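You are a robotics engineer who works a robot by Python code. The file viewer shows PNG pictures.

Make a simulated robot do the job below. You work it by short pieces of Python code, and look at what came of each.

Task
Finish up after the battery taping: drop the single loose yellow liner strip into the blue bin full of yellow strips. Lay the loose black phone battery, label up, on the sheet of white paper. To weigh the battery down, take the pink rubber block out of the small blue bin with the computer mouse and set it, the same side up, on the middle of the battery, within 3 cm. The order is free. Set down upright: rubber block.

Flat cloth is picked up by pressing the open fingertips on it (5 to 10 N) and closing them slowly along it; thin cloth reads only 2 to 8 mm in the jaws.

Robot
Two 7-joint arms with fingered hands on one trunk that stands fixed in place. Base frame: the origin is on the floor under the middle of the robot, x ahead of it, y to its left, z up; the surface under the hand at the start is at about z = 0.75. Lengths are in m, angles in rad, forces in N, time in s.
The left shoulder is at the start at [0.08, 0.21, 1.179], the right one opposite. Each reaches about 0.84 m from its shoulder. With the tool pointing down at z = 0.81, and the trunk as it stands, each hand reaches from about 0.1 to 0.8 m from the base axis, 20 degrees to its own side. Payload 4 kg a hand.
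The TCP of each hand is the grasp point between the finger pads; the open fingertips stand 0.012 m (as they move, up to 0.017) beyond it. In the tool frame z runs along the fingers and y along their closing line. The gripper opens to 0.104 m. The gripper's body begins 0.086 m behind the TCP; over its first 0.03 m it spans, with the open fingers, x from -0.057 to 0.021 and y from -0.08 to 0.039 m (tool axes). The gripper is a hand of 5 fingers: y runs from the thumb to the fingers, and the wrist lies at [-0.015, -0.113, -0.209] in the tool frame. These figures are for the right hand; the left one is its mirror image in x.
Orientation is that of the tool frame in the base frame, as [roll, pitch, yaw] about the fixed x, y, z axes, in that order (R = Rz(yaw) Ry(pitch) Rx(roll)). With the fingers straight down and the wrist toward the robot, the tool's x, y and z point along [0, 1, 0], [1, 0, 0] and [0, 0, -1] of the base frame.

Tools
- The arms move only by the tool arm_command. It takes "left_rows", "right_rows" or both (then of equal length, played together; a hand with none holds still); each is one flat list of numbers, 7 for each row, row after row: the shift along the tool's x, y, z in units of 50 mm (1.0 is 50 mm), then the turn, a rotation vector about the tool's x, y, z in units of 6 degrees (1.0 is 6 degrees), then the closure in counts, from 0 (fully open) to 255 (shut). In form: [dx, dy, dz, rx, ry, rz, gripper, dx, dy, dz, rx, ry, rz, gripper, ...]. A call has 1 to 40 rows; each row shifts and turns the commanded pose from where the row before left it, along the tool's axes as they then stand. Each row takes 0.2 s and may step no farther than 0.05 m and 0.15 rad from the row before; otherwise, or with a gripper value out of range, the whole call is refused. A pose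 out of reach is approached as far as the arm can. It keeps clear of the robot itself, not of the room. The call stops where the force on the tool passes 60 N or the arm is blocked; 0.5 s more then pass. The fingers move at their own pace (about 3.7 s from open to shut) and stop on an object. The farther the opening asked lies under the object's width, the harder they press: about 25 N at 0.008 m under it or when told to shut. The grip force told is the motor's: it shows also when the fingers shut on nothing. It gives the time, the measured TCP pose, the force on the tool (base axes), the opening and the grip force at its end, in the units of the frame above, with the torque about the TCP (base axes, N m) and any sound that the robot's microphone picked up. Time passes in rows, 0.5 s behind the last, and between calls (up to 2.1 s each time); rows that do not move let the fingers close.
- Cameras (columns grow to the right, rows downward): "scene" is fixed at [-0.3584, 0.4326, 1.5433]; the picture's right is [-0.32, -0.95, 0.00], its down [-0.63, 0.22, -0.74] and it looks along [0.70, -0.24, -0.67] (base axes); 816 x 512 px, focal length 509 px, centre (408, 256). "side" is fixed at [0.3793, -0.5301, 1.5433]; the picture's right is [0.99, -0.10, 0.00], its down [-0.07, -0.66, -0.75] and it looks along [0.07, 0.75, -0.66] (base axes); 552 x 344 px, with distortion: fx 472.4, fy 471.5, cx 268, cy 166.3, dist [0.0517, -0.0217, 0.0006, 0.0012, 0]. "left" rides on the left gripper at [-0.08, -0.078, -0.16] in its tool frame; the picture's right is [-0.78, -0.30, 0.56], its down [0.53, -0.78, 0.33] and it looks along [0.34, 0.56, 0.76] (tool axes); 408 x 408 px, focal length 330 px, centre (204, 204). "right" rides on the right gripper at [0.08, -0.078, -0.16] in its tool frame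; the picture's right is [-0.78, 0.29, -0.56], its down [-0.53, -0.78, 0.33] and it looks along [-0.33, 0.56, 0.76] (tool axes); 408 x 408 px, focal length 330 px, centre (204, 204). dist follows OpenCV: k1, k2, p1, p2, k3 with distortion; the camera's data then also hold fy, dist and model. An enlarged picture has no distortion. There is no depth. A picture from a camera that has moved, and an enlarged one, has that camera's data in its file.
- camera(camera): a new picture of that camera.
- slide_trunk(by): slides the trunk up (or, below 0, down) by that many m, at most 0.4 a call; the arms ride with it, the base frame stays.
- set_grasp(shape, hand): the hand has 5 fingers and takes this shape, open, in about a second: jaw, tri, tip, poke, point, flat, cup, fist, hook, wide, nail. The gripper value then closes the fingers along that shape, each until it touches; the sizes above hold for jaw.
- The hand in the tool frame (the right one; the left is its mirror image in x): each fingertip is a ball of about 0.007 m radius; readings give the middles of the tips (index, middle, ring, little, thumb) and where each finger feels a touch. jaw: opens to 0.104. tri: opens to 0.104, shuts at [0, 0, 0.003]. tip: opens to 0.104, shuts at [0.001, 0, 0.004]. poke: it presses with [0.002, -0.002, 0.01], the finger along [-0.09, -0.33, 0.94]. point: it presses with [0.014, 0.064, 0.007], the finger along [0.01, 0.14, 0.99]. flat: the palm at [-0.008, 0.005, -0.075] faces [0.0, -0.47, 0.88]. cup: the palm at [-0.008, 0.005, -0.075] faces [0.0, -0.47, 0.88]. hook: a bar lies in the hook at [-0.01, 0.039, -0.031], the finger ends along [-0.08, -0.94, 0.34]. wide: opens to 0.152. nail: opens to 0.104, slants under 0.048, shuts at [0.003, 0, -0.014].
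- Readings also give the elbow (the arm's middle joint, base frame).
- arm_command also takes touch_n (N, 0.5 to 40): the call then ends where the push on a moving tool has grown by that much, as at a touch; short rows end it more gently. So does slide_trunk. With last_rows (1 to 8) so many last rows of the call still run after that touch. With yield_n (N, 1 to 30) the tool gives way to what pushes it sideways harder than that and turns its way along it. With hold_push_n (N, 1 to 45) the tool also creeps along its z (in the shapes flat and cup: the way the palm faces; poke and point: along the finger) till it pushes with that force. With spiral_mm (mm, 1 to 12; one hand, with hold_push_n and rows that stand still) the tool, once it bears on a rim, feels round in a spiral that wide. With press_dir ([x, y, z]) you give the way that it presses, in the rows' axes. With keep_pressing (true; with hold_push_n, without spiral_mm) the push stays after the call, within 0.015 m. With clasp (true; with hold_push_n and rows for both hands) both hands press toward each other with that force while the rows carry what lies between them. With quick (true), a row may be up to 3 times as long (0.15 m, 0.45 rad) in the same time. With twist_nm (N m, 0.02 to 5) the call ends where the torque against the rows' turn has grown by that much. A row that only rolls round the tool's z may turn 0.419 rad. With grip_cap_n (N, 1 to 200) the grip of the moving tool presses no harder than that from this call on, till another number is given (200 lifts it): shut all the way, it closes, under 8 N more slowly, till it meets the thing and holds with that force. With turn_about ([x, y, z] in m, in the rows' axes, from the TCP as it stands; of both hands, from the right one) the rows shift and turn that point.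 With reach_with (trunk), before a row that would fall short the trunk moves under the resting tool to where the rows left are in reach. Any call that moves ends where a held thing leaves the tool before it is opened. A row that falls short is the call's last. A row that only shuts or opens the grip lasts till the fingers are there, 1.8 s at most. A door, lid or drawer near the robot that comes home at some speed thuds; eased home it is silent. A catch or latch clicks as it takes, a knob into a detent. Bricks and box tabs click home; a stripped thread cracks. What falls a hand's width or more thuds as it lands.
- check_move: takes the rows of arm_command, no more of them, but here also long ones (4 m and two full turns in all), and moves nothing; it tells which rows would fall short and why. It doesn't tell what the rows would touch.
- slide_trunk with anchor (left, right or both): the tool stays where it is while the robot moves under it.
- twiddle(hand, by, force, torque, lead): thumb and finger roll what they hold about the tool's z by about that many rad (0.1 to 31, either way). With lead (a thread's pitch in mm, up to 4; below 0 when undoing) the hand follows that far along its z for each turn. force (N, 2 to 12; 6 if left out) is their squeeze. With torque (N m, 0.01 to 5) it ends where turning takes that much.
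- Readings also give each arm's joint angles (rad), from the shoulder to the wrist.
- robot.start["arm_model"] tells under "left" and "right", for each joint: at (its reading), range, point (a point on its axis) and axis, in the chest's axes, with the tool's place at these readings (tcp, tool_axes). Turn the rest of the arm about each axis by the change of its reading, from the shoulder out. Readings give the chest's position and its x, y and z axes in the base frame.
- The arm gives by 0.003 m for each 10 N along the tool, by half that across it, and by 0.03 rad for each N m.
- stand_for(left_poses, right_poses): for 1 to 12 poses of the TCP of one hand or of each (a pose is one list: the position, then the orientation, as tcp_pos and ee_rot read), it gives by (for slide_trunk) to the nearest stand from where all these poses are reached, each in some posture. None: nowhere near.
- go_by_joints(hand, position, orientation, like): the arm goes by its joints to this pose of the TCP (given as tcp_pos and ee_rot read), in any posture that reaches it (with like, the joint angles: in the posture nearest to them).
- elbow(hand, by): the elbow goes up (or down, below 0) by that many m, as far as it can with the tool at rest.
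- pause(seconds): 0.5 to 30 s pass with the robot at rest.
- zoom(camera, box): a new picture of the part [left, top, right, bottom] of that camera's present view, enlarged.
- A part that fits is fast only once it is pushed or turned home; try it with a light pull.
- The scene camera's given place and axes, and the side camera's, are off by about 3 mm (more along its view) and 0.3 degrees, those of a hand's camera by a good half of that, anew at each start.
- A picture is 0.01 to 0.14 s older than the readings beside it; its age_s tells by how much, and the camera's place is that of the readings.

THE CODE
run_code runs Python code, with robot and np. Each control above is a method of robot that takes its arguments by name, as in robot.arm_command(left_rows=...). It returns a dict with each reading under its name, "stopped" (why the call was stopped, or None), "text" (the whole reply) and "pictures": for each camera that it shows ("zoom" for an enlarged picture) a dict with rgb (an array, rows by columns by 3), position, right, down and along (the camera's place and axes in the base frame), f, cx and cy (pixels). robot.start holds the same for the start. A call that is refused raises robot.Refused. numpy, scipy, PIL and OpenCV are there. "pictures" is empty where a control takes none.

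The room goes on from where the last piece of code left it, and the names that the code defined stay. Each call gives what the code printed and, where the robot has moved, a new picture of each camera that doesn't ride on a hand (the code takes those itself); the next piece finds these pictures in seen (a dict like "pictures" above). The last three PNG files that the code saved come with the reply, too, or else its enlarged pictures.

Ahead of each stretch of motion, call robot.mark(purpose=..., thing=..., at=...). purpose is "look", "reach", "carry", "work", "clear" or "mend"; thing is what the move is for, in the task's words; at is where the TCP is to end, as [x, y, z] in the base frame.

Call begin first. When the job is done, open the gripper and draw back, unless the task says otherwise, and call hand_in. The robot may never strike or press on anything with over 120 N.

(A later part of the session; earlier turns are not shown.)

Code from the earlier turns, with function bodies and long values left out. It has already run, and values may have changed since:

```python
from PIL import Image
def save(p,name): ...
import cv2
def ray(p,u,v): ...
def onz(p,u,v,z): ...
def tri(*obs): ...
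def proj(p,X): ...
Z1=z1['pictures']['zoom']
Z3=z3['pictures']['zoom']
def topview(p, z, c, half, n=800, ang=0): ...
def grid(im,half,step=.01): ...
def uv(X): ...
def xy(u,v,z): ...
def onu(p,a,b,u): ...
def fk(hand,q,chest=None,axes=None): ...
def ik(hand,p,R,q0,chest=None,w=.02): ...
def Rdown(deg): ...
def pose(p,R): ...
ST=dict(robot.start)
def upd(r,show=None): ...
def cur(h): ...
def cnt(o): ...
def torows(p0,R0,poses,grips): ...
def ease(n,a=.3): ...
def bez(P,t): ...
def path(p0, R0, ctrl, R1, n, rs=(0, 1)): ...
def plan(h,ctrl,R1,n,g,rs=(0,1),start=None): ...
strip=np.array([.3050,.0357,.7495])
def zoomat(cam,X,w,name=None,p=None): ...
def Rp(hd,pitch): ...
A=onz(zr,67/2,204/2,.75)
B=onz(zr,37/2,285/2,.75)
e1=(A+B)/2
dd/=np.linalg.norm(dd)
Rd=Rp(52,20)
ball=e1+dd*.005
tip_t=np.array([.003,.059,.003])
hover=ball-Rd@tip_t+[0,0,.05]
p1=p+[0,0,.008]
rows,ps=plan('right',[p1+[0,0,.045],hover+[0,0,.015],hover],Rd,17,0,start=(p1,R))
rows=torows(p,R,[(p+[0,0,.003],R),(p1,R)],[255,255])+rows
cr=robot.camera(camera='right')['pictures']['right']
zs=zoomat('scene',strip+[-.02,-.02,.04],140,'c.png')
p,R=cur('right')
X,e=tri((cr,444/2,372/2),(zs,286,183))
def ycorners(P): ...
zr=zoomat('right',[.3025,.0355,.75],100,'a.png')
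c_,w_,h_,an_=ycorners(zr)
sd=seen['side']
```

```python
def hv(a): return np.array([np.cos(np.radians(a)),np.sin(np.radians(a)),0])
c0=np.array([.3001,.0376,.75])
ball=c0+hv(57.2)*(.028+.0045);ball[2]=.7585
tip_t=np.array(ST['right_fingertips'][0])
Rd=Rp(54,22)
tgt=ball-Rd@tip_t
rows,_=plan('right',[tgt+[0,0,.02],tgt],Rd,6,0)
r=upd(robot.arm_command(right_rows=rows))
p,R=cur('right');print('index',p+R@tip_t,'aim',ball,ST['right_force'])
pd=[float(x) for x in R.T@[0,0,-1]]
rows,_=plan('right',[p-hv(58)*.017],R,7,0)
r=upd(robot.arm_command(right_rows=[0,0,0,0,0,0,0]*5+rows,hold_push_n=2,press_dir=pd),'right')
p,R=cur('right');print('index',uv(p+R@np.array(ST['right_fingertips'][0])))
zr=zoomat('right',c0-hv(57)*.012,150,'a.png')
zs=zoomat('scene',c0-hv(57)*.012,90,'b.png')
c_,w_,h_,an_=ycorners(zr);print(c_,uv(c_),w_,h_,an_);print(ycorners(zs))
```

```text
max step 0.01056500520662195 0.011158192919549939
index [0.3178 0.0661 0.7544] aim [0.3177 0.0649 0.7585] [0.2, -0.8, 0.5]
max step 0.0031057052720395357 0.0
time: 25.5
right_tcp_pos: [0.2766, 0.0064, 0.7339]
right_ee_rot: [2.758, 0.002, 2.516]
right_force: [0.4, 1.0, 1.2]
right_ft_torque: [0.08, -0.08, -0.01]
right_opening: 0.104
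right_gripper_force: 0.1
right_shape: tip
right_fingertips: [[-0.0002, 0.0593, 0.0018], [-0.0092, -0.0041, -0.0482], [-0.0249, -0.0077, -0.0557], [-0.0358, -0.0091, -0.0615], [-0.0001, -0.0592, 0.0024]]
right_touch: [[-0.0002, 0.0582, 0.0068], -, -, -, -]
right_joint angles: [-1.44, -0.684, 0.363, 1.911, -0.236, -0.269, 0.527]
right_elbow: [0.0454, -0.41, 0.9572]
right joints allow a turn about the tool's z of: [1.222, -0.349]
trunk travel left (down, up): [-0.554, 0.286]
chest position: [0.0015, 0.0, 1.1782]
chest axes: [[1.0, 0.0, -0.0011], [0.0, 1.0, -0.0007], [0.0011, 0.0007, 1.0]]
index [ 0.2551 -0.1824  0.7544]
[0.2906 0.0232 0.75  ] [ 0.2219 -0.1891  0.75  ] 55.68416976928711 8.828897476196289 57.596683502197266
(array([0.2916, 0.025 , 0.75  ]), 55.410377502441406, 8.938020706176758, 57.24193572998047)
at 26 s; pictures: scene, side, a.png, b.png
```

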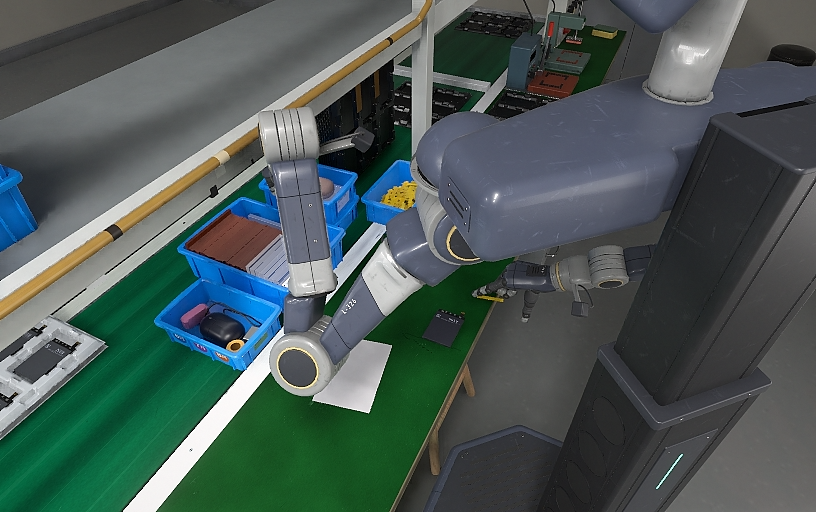

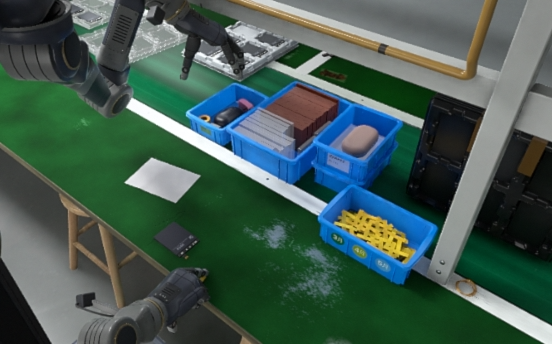

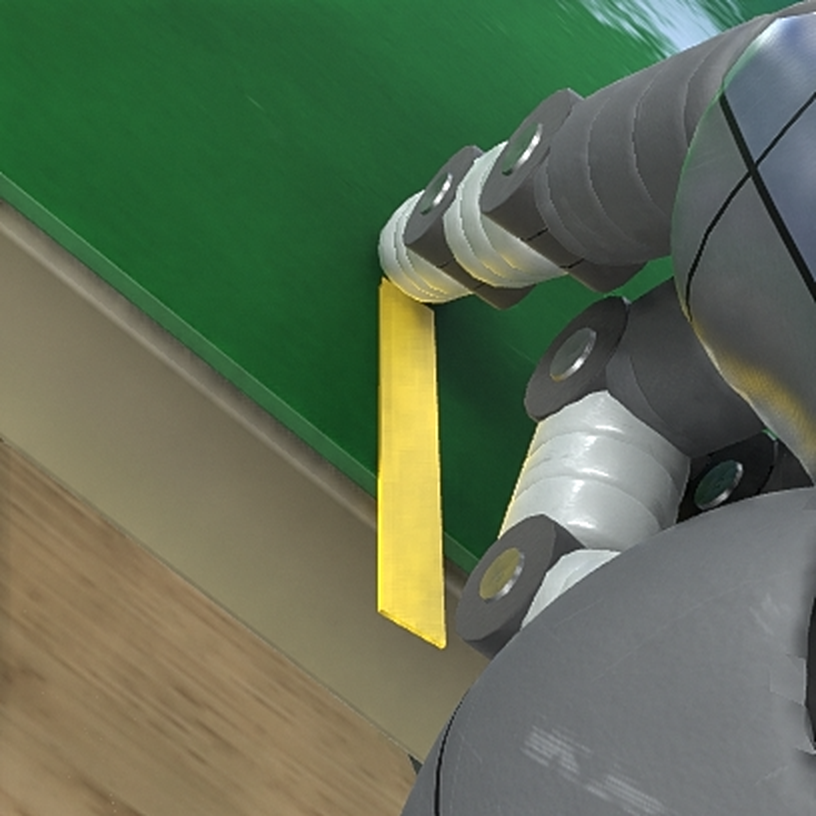

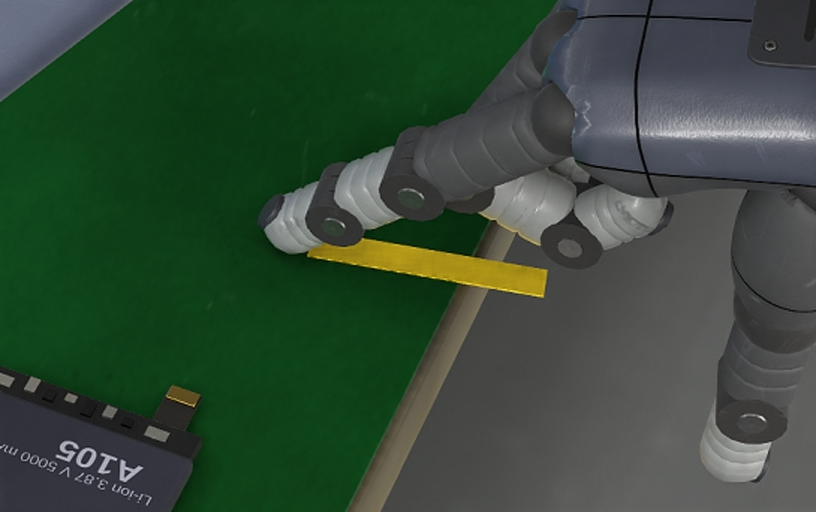

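```python
print('edge hand',uv(onz(zr,0,172/2,.7493)),uv(onz(zr,378/2,478/2,.7493)),'scene',uv(onz(zs,455,283,.7493)),uv(onz(zs,345,510,.7493)))
p,R=cur('right')
d3=-hv(58)*.001
ps=[(p+d3,R),(p+2*d3,R),(p+3*d3,R),(p+3*d3+[0,0,.002],R),(p+3*d3+[0,0,.006],R),(p+3*d3+[0,0,.012],R),(p+3*d3+[0,0,.016],R)]
r=upd(robot.arm_command(right_rows=torows(p,R,ps,[0]*7)),'right')
print('aim',ps[-1][0])
zr=zoomat('right',c0-hv(57)*.019,130,'a.png')
zs=zoomat('scene',c0-hv(57)*.019,90,'b.png')
c_,w_,h_,an_=ycorners(zr);print(c_,uv(c_),w_,h_,an_);c_,w_,h_,an_=ycorners(zs);print(c_,uv(c_),w_,h_,an_)
```

```text
edge hand [ 0.2133 -0.1349  0.7493] [ 0.2133 -0.1867  0.7493] scene [ 0.2162 -0.1858  0.7493] [ 0.2155 -0.1086  0.7493]
time: 27.4
right_tcp_pos: [0.2753, 0.0042, 0.7503]
right_ee_rot: [2.76, 0.005, 2.516]
right_force: [-0.1, 0.1, 0.2]
right_ft_torque: [0.0, -0.02, -0.02]
right_opening: 0.1021
right_gripper_force: 0.1
right_shape: tip
right_fingertips: [[0.0004, 0.0571, 0.0024], [-0.0092, -0.0041, -0.0482], [-0.0249, -0.0077, -0.0557], [-0.0358, -0.0091, -0.0615], [-0.0001, -0.0592, 0.0024]]
right_joint angles: [-1.461, -0.716, 0.377, 1.972, -0.209, -0.311, 0.522]
right_elbow: [0.05, -0.4184, 0.964]
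right joints allow a turn about the tool's z of: [1.571, -0.349]
trunk travel left (down, up): [-0.554, 0.286]
chest position: [0.0014, -0.0002, 1.1782]
chest axes: [[1.0, 0.0, -0.0012], [0.0, 1.0, -0.0005], [0.0012, 0.0005, 1.0]]
aim [0.275  0.0039 0.7499]
[0.2892 0.0206 0.75  ] [ 0.219  -0.1899  0.75  ] 56.67699432373047 9.117513656616211 58.11771774291992
[0.2884 0.0197 0.75  ] [ 0.2179 -0.1901  0.75  ] 55.943233489990234 9.113595008850098 58.09968566894531
at 27 s; pictures: scene, side, a.png, b.png
```

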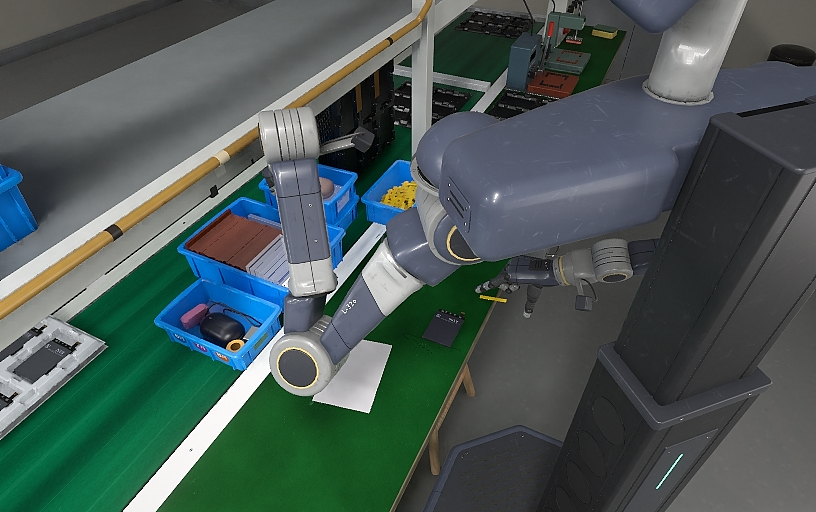

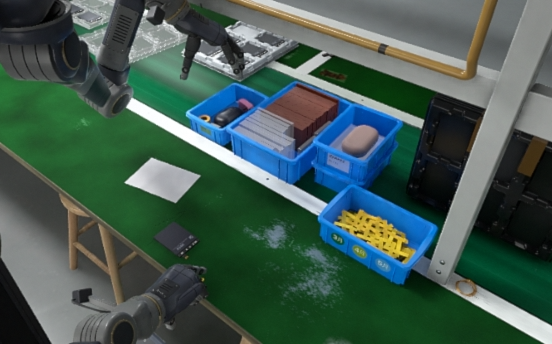

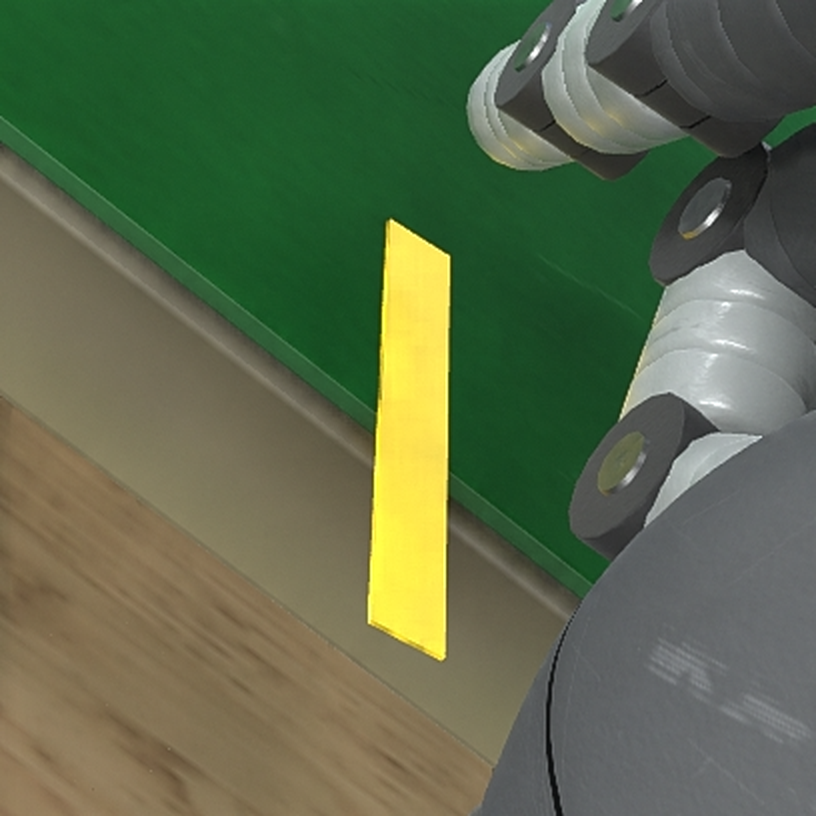

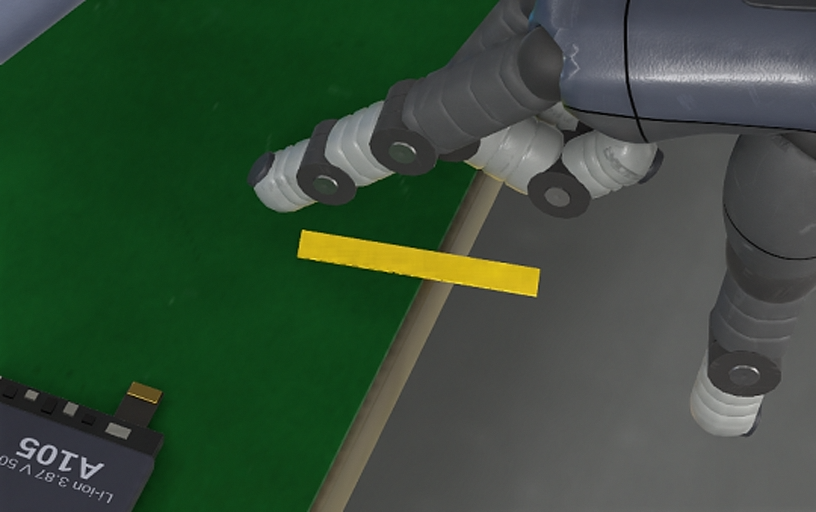

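```python
cs=np.array([.2888,.0202,.7497]);hd=58.1
pin=cs-hv(hd)*.019;print(uv(pin))
p,R=cur('right')
for hdg,pt in ((52,80),(58,80),(45,80),(52,72)):
    R1=Rp(hdg,pt)
    pre=pin-R1@np.array([.001,0,.004])-hv(hdg)*.03+[0,0,.001]
    rows,ps=plan('right',[(p+pre)/2+[0,0,.01],pre],R1,15,cnt(.028))
    print(hdg,pt,uv(pre),robot.check_move(right_rows=rows)['text'])
    q=np.array(ST['right_joint angles'])
    for i,(P,RR) in enumerate(ps):
        q,e_,r_=ik('right',P,RR,q)
        if i%3==2: print(q,fk('right',q)[2][3],fk('right',q)[2][5])
```

```text
[ 0.2    -0.1942  0.7497]
max step 0.002907801082956127 0.08655263046850716
52 80 [ 0.1664 -0.1994  0.7514] every row is in reach
right fingertips at the last pose, as now bent (base frame): [[0.266, -0.013, 0.807], [0.235, -0.066, 0.755], [0.243, -0.083, 0.754], [0.248, -0.095, 0.753], [0.253, -0.03, 0.692]]
[-1.2509 -0.7188  0.2729  1.913  -0.3029 -0.0765  0.5008] [ 0.0086 -0.4106  0.9655] [ 0.1667 -0.1694  0.8805]
[-0.9514 -0.7212  0.1645  1.7411 -0.302   0.4062  0.3616] [-0.0459 -0.3825  0.9663] [ 0.1457 -0.1959  0.8289]
[-0.8437 -0.6572  0.1416  1.493  -0.2392  0.8563  0.2574] [-0.054  -0.3578  0.9532] [ 0.1328 -0.2114  0.7687]
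[-0.8161 -0.5219  0.1434  1.1875 -0.1904  1.2747  0.1976] [-0.036  -0.3306  0.9284] [ 0.1296 -0.2138  0.7063]
[-0.8159 -0.4312  0.1515  1.0131 -0.1751  1.4785  0.1785] [-0.0201 -0.3134  0.9143] [ 0.1315 -0.2104  0.676 ]
max step 0.0029340696086093444 0.08669302775133901
58 80 [ 0.1671 -0.2028  0.7514] every row is in reach
right fingertips at the last pose, as now bent (base frame): [[0.268, -0.015, 0.807], [0.243, -0.07, 0.755], [0.253, -0.086, 0.754], [0.259, -0.098, 0.753], [0.257, -0.032, 0.692]]
[-1.2868 -0.7256  0.2961  1.9104 -0.2841 -0.0711  0.5052] [ 0.015  -0.4142  0.9668] [ 0.1697 -0.1713  0.8804]
[-1.048  -0.7259  0.2224  1.7337 -0.2802  0.4136  0.3936] [-0.0302 -0.394   0.9672] [ 0.1549 -0.2018  0.8288]
[-0.9744 -0.6555  0.2227  1.4814 -0.2292  0.8665  0.3107] [-0.0347 -0.3727  0.9527] [ 0.1483 -0.221   0.7685]
[-0.9774 -0.515   0.2569  1.1714 -0.1974  1.2887  0.2653] [-0.0159 -0.3447  0.927 ] [ 0.1505 -0.2267  0.7062]
[-0.9965 -0.4215  0.293   0.9942 -0.1962  1.4952  0.2533] [-0.0007 -0.3256  0.9127] [ 0.1547 -0.2246  0.676 ]
max step 0.002879182036628101 0.08744634964724994
45 80 [ 0.1661 -0.1952  0.7514] every row is in reach
right fingertips at the last pose, as now bent (base frame): [[0.264, -0.012, 0.807], [0.226, -0.06, 0.755], [0.233, -0.078, 0.753], [0.236, -0.09, 0.753], [0.249, -0.026, 0.692]]
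[-1.2088 -0.7113  0.2454  1.9158 -0.3255 -0.0828  0.4965] [ 0.0012 -0.4062  0.964 ] [ 0.1632 -0.167   0.8806]
[-0.836  -0.7195  0.0952  1.7476 -0.3281  0.4008  0.3238] [-0.0637 -0.3676  0.9661] [ 0.1353 -0.1885  0.8292]
[-0.6899 -0.6645  0.0471  1.5013 -0.2518  0.8511  0.1945] [-0.0751 -0.3381  0.9548] [ 0.1158 -0.1988  0.7689]
[-0.6293 -0.5345  0.0149  1.1965 -0.1843  1.2688  0.1181] [-0.0574 -0.3109  0.9306] [ 0.1069 -0.1964  0.7063]
[-0.6091 -0.4456 -0.0059  1.0224 -0.1539  1.4719  0.0911] [-0.0405 -0.2955  0.9165] [ 0.1065 -0.1909  0.676 ]
max step 0.0028987092242457086 0.07465923472832937
52 72 [ 0.1666 -0.1993  0.7519] every row is in reach
right fingertips at the last pose, as now bent (base frame): [[0.271, -0.007, 0.805], [0.236, -0.065, 0.762], [0.244, -0.082, 0.762], [0.248, -0.094, 0.762], [0.248, -0.036, 0.695]]
[-1.2781 -0.7191  0.2847  1.9233 -0.2961 -0.1098  0.5084] [ 0.0138 -0.4124  0.9655] [ 0.168  -0.1676  0.884 ]
[-0.9858 -0.7302  0.1738  1.786  -0.3162  0.3136  0.392 ] [-0.0412 -0.3882  0.9682] [ 0.1482 -0.1925  0.8408]
[-0.8582 -0.6949  0.1431  1.5861 -0.2633  0.7143  0.289 ] [-0.0574 -0.3661  0.9608] [ 0.1341 -0.2096  0.7898]
[-0.8142 -0.6022  0.1387  1.3399 -0.2136  1.0836  0.2245] [-0.0496 -0.3446  0.9426] [ 0.1272 -0.2169  0.7356]
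[-0.8069 -0.5374  0.1409  1.202  -0.1944  1.2602  0.2023] [-0.0397 -0.3323  0.931 ] [ 0.1265 -0.2169  0.7087]
at 27 s; pictures: scene, side
```

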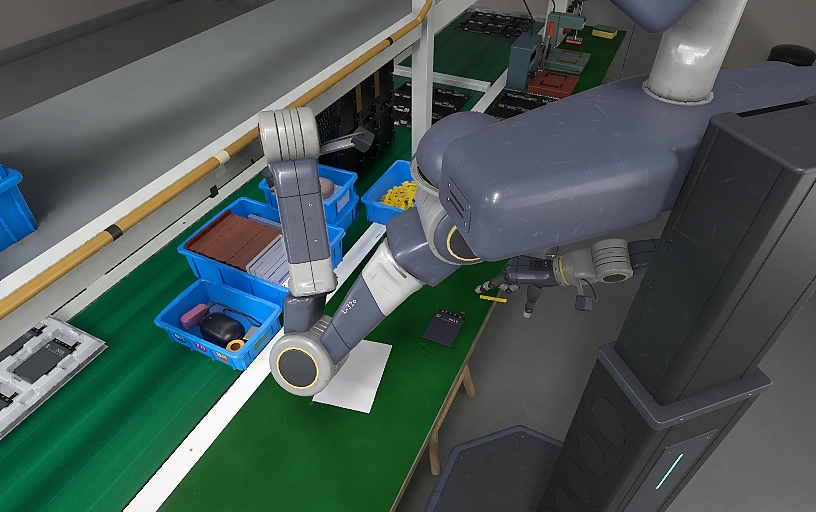

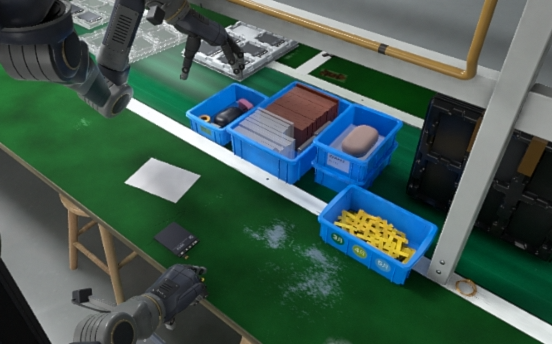

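```python
R1=Rp(54,80)
robot.mark(purpose='reach',thing='loose yellow liner strip',at=list(map(float,pin-R1@np.array([.001,0,.004]))))
p,R=cur('right')
pre=pin-R1@np.array([.001,0,.004])-hv(54)*.028+[0,0,.001]
rows,ps=plan('right',[(p+pre)/2+[0,0,.02],pre],R1,17,cnt(.018),rs=(.03,1))
r=upd(robot.arm_command(right_rows=rows),'right');print('aim',pre)
cr=robot.camera(camera='right')['pictures']['right']
Image.fromarray(cr['rgb']).resize((816,816),Image.LANCZOS).save('a.png')
zr0=zr
zr=zoomat('right',pin,150,'b.png',cr)
zs=zoomat('scene',pin,100,'c.png')
```

```text
max step 0.0028254000421779318 0.09819190655667755
time: 30.7
right_tcp_pos: [0.2707, -0.0051, 0.7594]
right_ee_rot: [2.504, 0.007, 2.512]
right_force: [0.2, -0.4, 0.3]
right_ft_torque: [-0.02, 0.01, -0.02]
right_opening: 0.0152
right_gripper_force: 0.1
right_shape: tip
right_fingertips: [[-0.0007, 0.0166, 0.0048], [-0.0091, -0.003, -0.0475], [-0.0249, -0.0077, -0.0557], [-0.035, -0.0084, -0.063], [-0.0004, -0.0166, 0.0033]]
right_joint angles: [-1.075, -0.745, 0.211, 1.852, -0.347, 0.182, 0.466]
right_elbow: [-0.0256, -0.3991, 0.9718]
right joints allow a turn about the tool's z of: [1.047, -2.793]
trunk travel left (down, up): [-0.553, 0.287]
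chest position: [0.0012, -0.0002, 1.1782]
chest axes: [[1.0, 0.0, -0.0009], [0.0, 1.0, -0.0005], [0.0009, 0.0005, 1.0]]
stopped in row 7 (right hand): the held thing left the tool; the commanded pose is now the measured one
aim [ 0.2608 -0.0224  0.7514]
at 31 s; pictures: scene, side, a.png, b.png, c.png
```

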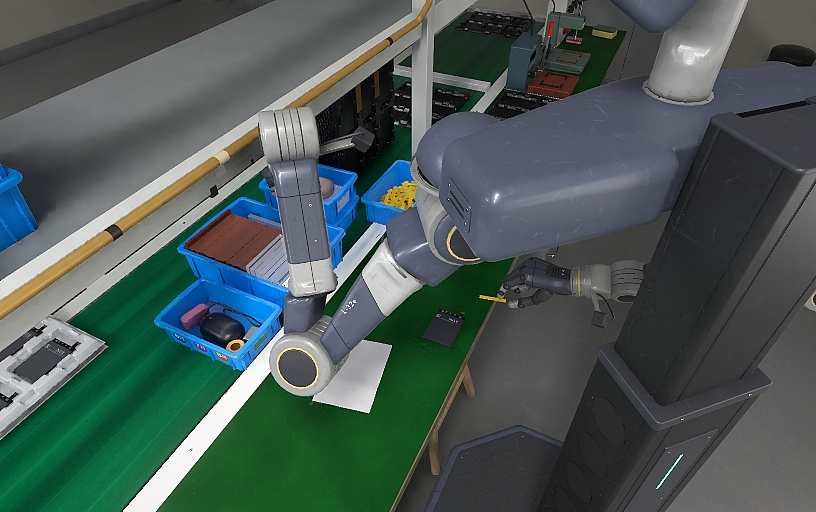

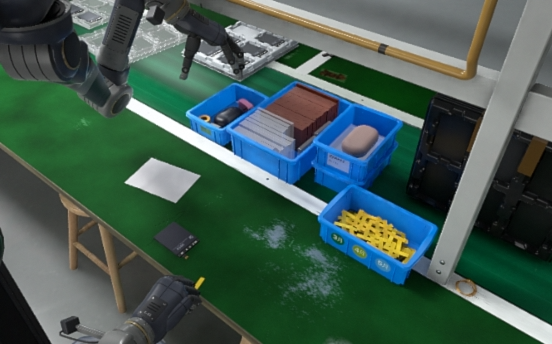

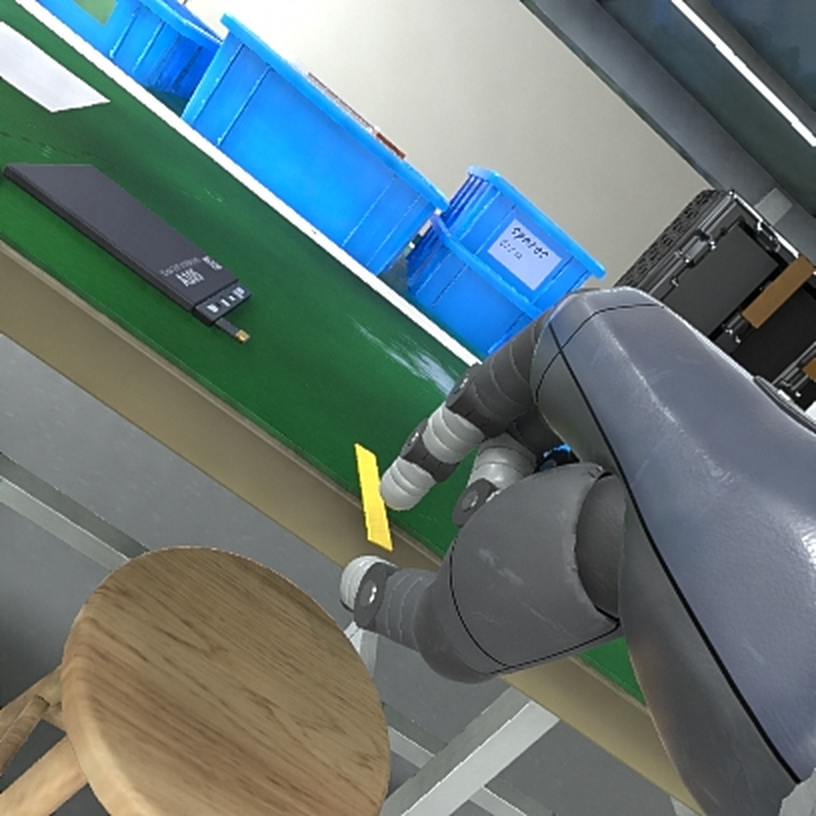

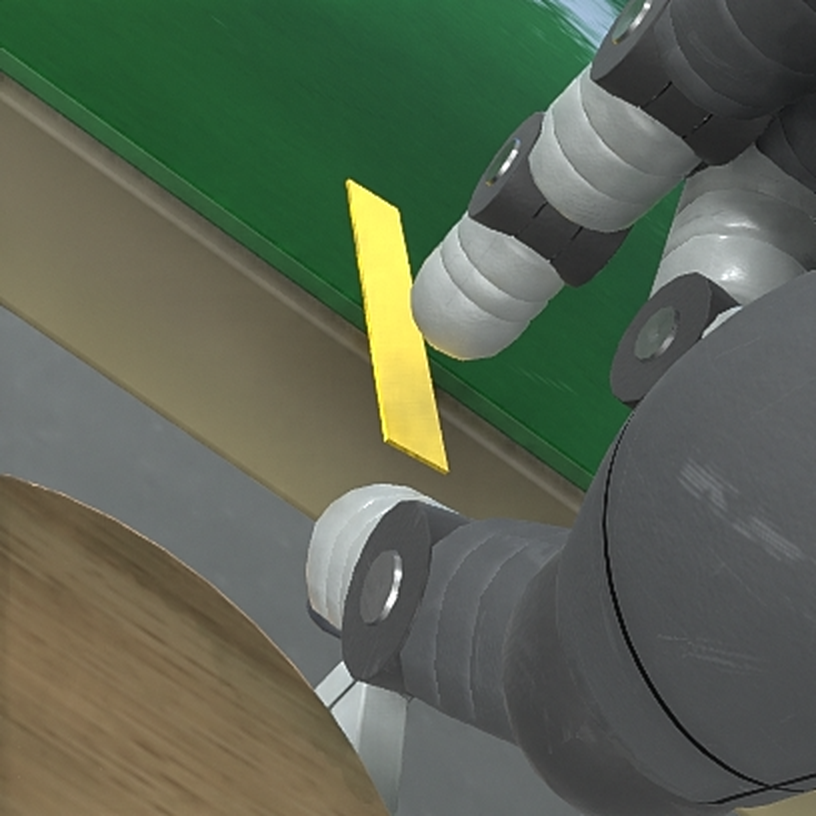

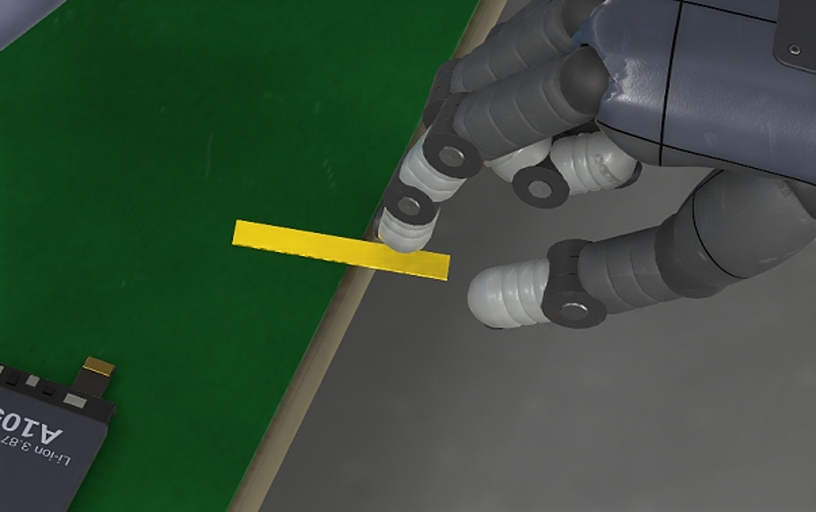

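```python
c_,w_,h_,an_=ycorners(zs);print(c_,uv(c_),w_,h_,an_)
p,R=cur('right')
pre=pin-R1@np.array([0,0,.004])-hv(54)*.024+[0,0,.001]
rows,ps=plan('right',[pre],R1,11,cnt(.018))
end=cs-hv(hd)*.028
T=np.array(ST['right_fingertips'])
print([ (round(float(np.linalg.norm(P+RR@T[4]-end)),4),round(float((P+RR@T[0])[2]),4)) for P,RR in ps])
r=upd(robot.arm_command(right_rows=rows),'right');print('aim',pre)
cr=robot.camera(camera='right')['pictures']['right']
Image.fromarray(cr['rgb']).resize((816,816),Image.LANCZOS).save('a.png')
zr1=zr
zr=zoomat('right',pin-hv(54)*.01,120,'b.png',cr)
zs=zoomat('scene',pin,100,'c.png')
```

```text
[0.2888 0.0204 0.75  ] [ 0.2187 -0.1898  0.75  ] 55.93684005737305 9.163328170776367 57.75432586669922
max step 0.0020616609236967978 0.08820449897119055
[(0.0151, 0.7655), (0.0159, 0.7659), (0.0169, 0.7662), (0.0181, 0.7666), (0.0193, 0.7669), (0.0204, 0.7671), (0.0214, 0.7672), (0.0224, 0.7672), (0.0233, 0.7671), (0.0238, 0.767), (0.024, 0.7669)]
time: 33.3
right_tcp_pos: [0.2619, -0.0188, 0.7497]
right_ee_rot: [1.748, -0.005, 2.513]
right_force: [-0.2, -0.2, 0.7]
right_ft_torque: [-0.01, 0.04, 0.0]
right_opening: 0.0161
right_gripper_force: 0.0
right_shape: tip
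right_fingertips: [[-0.0007, 0.0166, 0.0048], [-0.0089, -0.0048, -0.0466], [-0.0249, -0.0077, -0.0557], [-0.0362, -0.0078, -0.0609], [-0.0004, -0.0166, 0.0033]]
right_joint angles: [-0.827, -0.417, 0.182, 1.009, -0.213, 1.475, 0.22]
right_elbow: [-0.0161, -0.3112, 0.9123]
right joints allow a turn about the tool's z of: [2.269, -3.142]
trunk travel left (down, up): [-0.553, 0.287]
chest position: [0.0012, 0.0, 1.1782]
chest axes: [[1.0, 0.0, -0.001], [0.0, 1.0, -0.0007], [0.001, 0.0007, 1.0]]
aim [ 0.2623 -0.0185  0.7514]
at 33 s; pictures: scene, side, a.png, b.png, c.png
```

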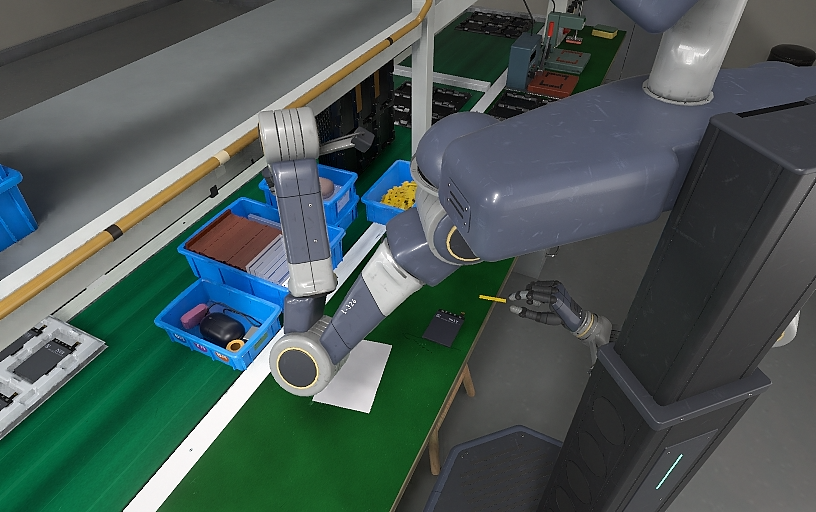

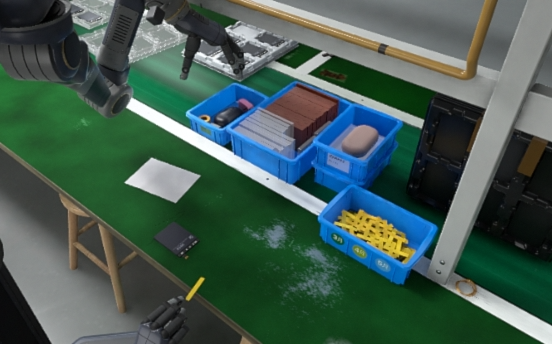

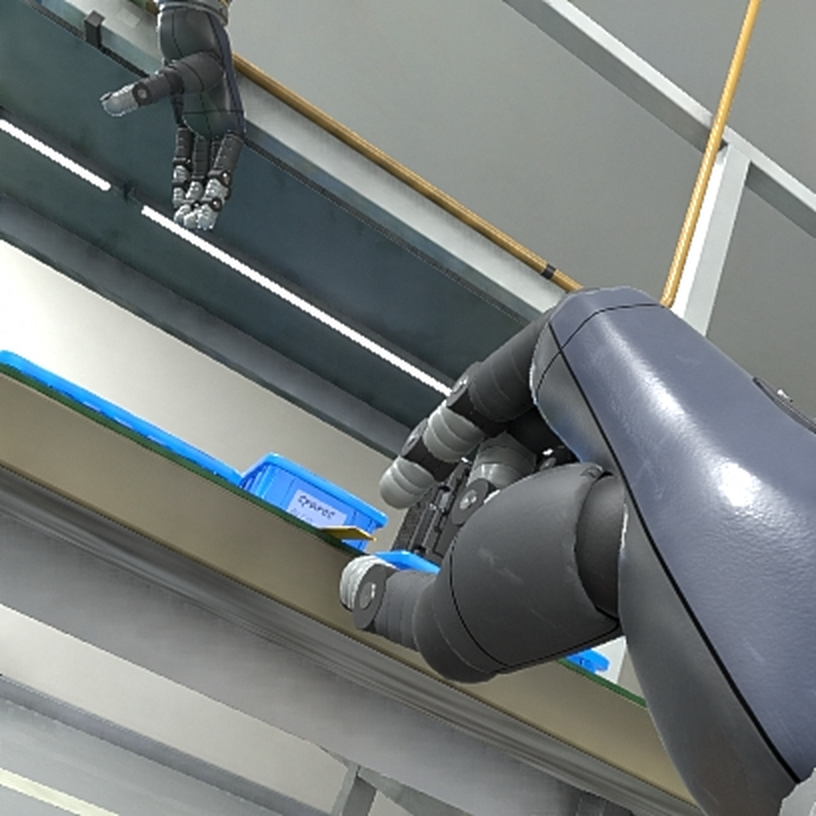

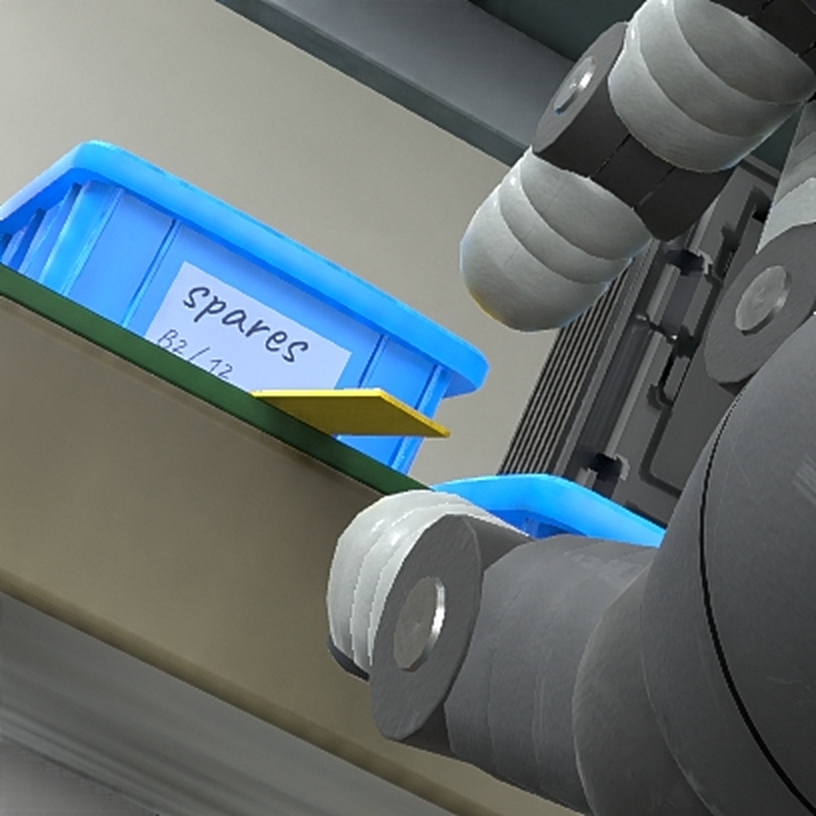

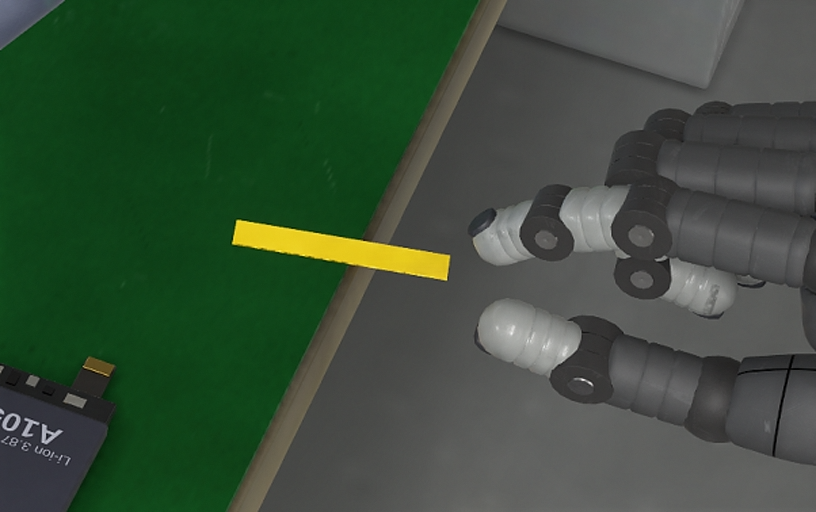

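```python
p,R=cur('right');T=np.array(ST['right_fingertips'])
zd=zoomat('side',pin,92)
im=cv2.resize(zd['rgb'],None,fx=2,fy=2,interpolation=cv2.INTER_CUBIC)
for t in (T[0],T[4]):
    X=p+R@t;print('tip',uv(X),proj(zs,X),proj(zr,X)*2,proj(zd,X)*2)
    cv2.drawMarker(im,tuple(int(x) for x in proj(zd,X)*2),(255,0,0),cv2.MARKER_CROSS,12,1)
Image.fromarray(im).save('a.png')
A,e=tri((zr,381/2,391/2),(zs,447,280));B,e2=tri((zr,450/2,434/2),(zs,450,255));print(A,e,B,e2)
print('end in tool',R.T@((A+B)/2-p),'pin in tool',R.T@((A+B)/2+hv(hd)*.009-p), 'planned',R.T@(pin-p))
c_,w_,h_,an_=ycorners(zd);print(c_,uv(c_),w_,h_,an_)
```

```text
tip [ 0.1796 -0.1981  0.7652] [502.5304 236.768 ] [536.3741 259.9652] [469.0766 394.442 ]
tip [ 0.1723 -0.1987  0.7328] [513.2239 329.0271] [422.4585 594.3905] [462.7031 542.4952]
[ 0.2704 -0.0014  0.75  ] [0.0005, 0.0005] [ 0.2778 -0.0058  0.7502] [0.0002, 0.0002]
end in tool [-0.0009  0.0038  0.0191] pin in tool [-0.0003  0.0054  0.0279] planned [-0.0002  0.005   0.028 ]
[0.2908 0.0209 0.75  ] [ 0.2204 -0.1908  0.75  ] 56.15143966674805 8.644674301147461 57.58716583251953
at 33 s; pictures: a.png
```

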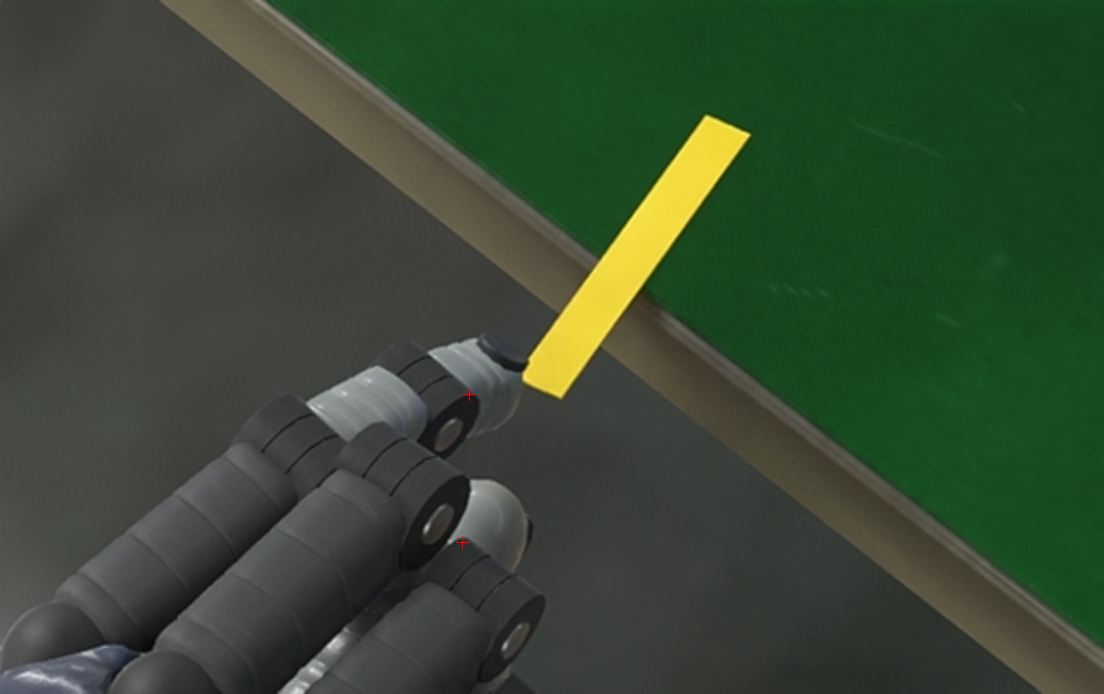

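```python
p,R=cur('right')
tgt=p+hv(54)*.0235+[0,0,.002]
rows,ps=plan('right',[tgt],R,7,cnt(.018))
r=upd(robot.arm_command(right_rows=rows),'right');print('aim',tgt)
zr=zoomat('right',pin,120,'a.png')
zs=zoomat('scene',pin,100,'b.png')
zd=zoomat('side',pin,92,'c.png')
```

```text
max step 0.004308700726198512 0.0
time: 34.9
right_tcp_pos: [0.2768, 0.001, 0.7521]
right_ee_rot: [1.75, -0.005, 2.513]
right_force: [0.1, -0.3, -0.8]
right_ft_torque: [-0.01, 0.01, -0.02]
right_opening: 0.0161
right_gripper_force: 0.1
right_shape: tip
right_fingertips: [[-0.0007, 0.0166, 0.0048], [-0.0089, -0.0048, -0.0466], [-0.0249, -0.0077, -0.0557], [-0.0362, -0.0078, -0.0609], [-0.0004, -0.0166, 0.0033]]
right_joint angles: [-0.826, -0.37, 0.169, 1.009, -0.215, 1.426, 0.216]
right_elbow: [-0.0051, -0.3013, 0.9095]
right joints allow a turn about the tool's z of: [2.269, -2.967]
trunk travel left (down, up): [-0.553, 0.287]
chest position: [0.0013, 0.0001, 1.1782]
chest axes: [[1.0, 0.0, -0.001], [0.0, 1.0, -0.0007], [0.001, 0.0007, 1.0]]
aim [0.2757 0.0002 0.7517]
at 35 s; pictures: scene, side, a.png, b.png, c.png
```

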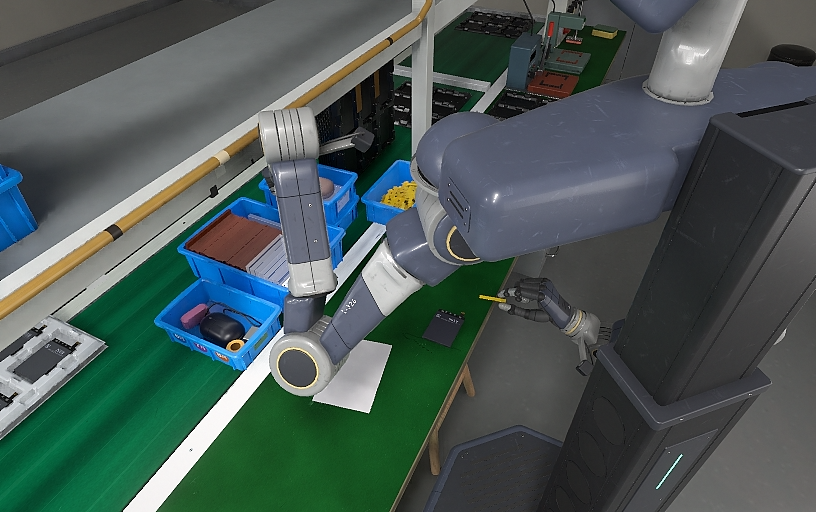

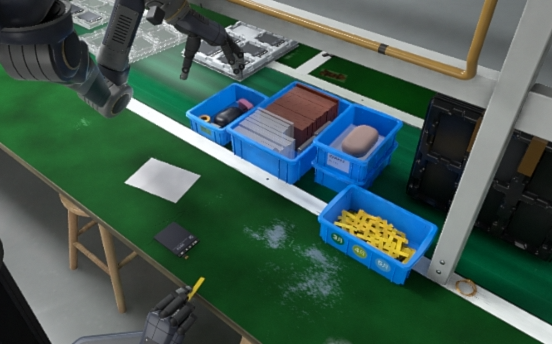

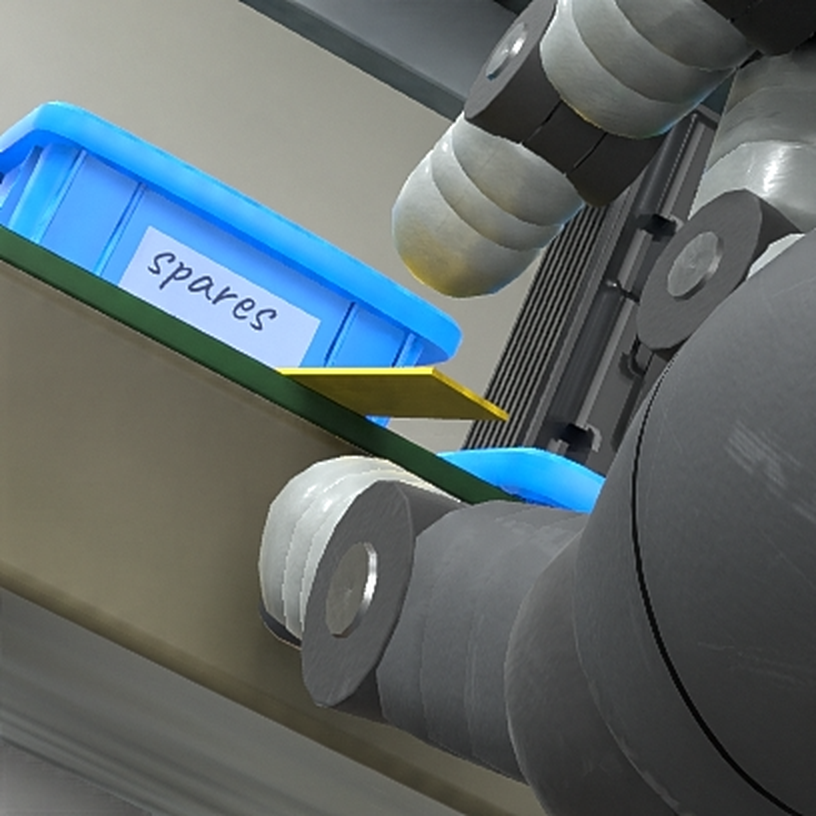

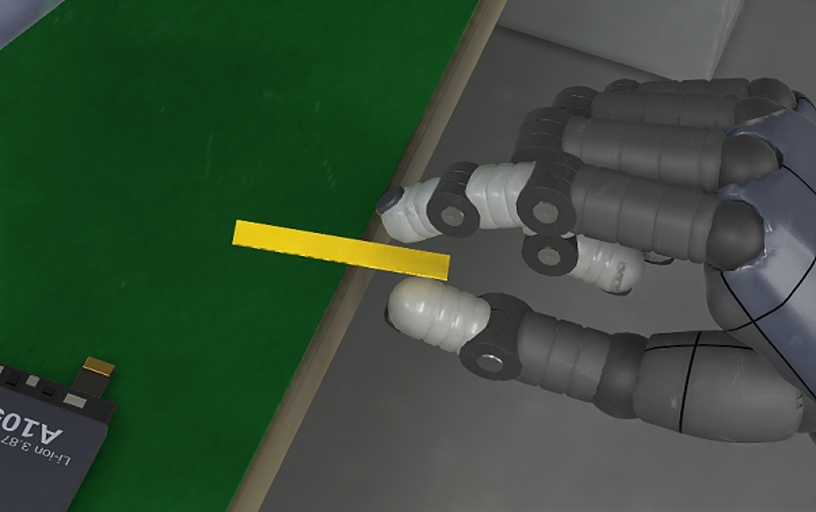

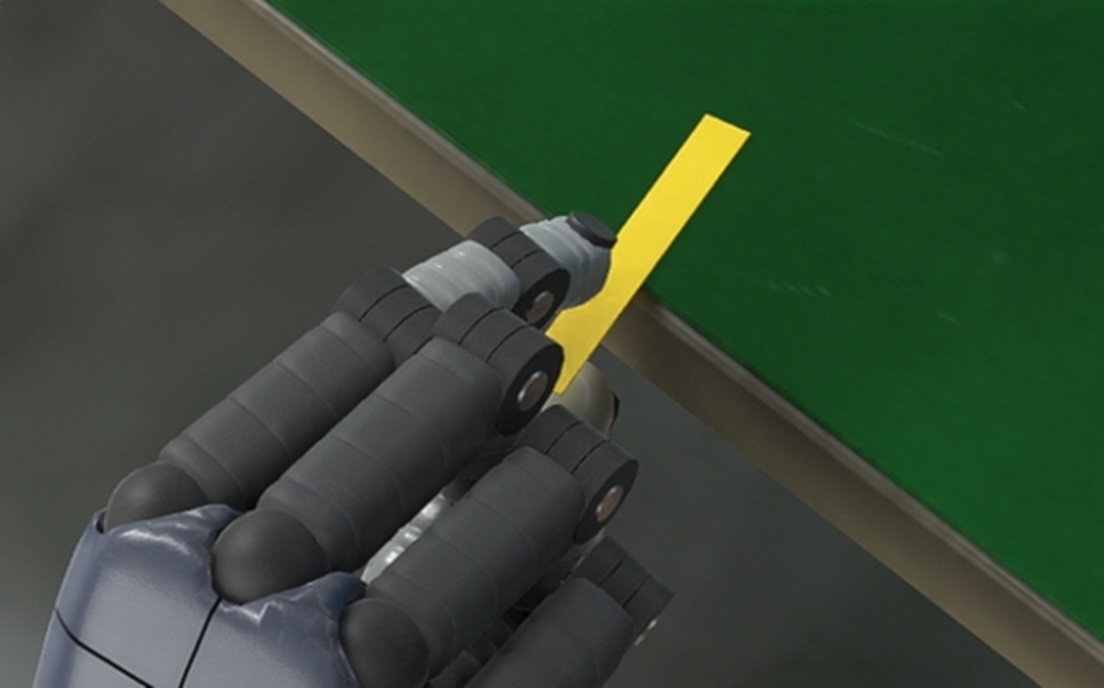

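```python
r=upd(robot.arm_command(right_rows=[0,0,0,0,0,0,255]*2,grip_cap_n=5),'right')
zr=zoomat('right',pin,120,'a.png')
zs=zoomat('scene',pin,100,'b.png')
zd=zoomat('side',pin,92,'c.png')
```

```text
time: 36.2
right_tcp_pos: [0.2767, 0.001, 0.7523]
right_ee_rot: [1.75, -0.005, 2.513]
right_force: [0.8, 0.4, 0.7]
right_mean force: [0.22, -0.28, 0.18]
right_ft_torque: [0.04, 0.0, -0.03]
right_opening: 0.0002
right_gripper_force: 4.9
right_shape: tip
right_fingertips: [[0.0018, 0.0036, 0.0032], [-0.0088, -0.0036, -0.0505], [-0.0247, -0.0069, -0.059], [-0.0357, -0.0081, -0.0653], [0.0004, -0.008, 0.0029]]
right_touch: [[0.0009, -0.0011, 0.0055], -, -, -, [0.0008, -0.0025, 0.0016]]
right_joint angles: [-0.826, -0.37, 0.169, 1.009, -0.215, 1.426, 0.216]
right_elbow: [-0.0082, -0.3003, 0.9052]
right joints allow a turn about the tool's z of: [2.269, -2.967]
trunk travel left (down, up): [-0.553, 0.287]
chest position: [0.0012, 0.0001, 1.1782]
chest axes: [[1.0, 0.0, -0.0009], [0.0, 1.0, -0.0008], [0.0009, 0.0008, 1.0]]
at 36 s; pictures: scene, side, a.png, b.png, c.png
```

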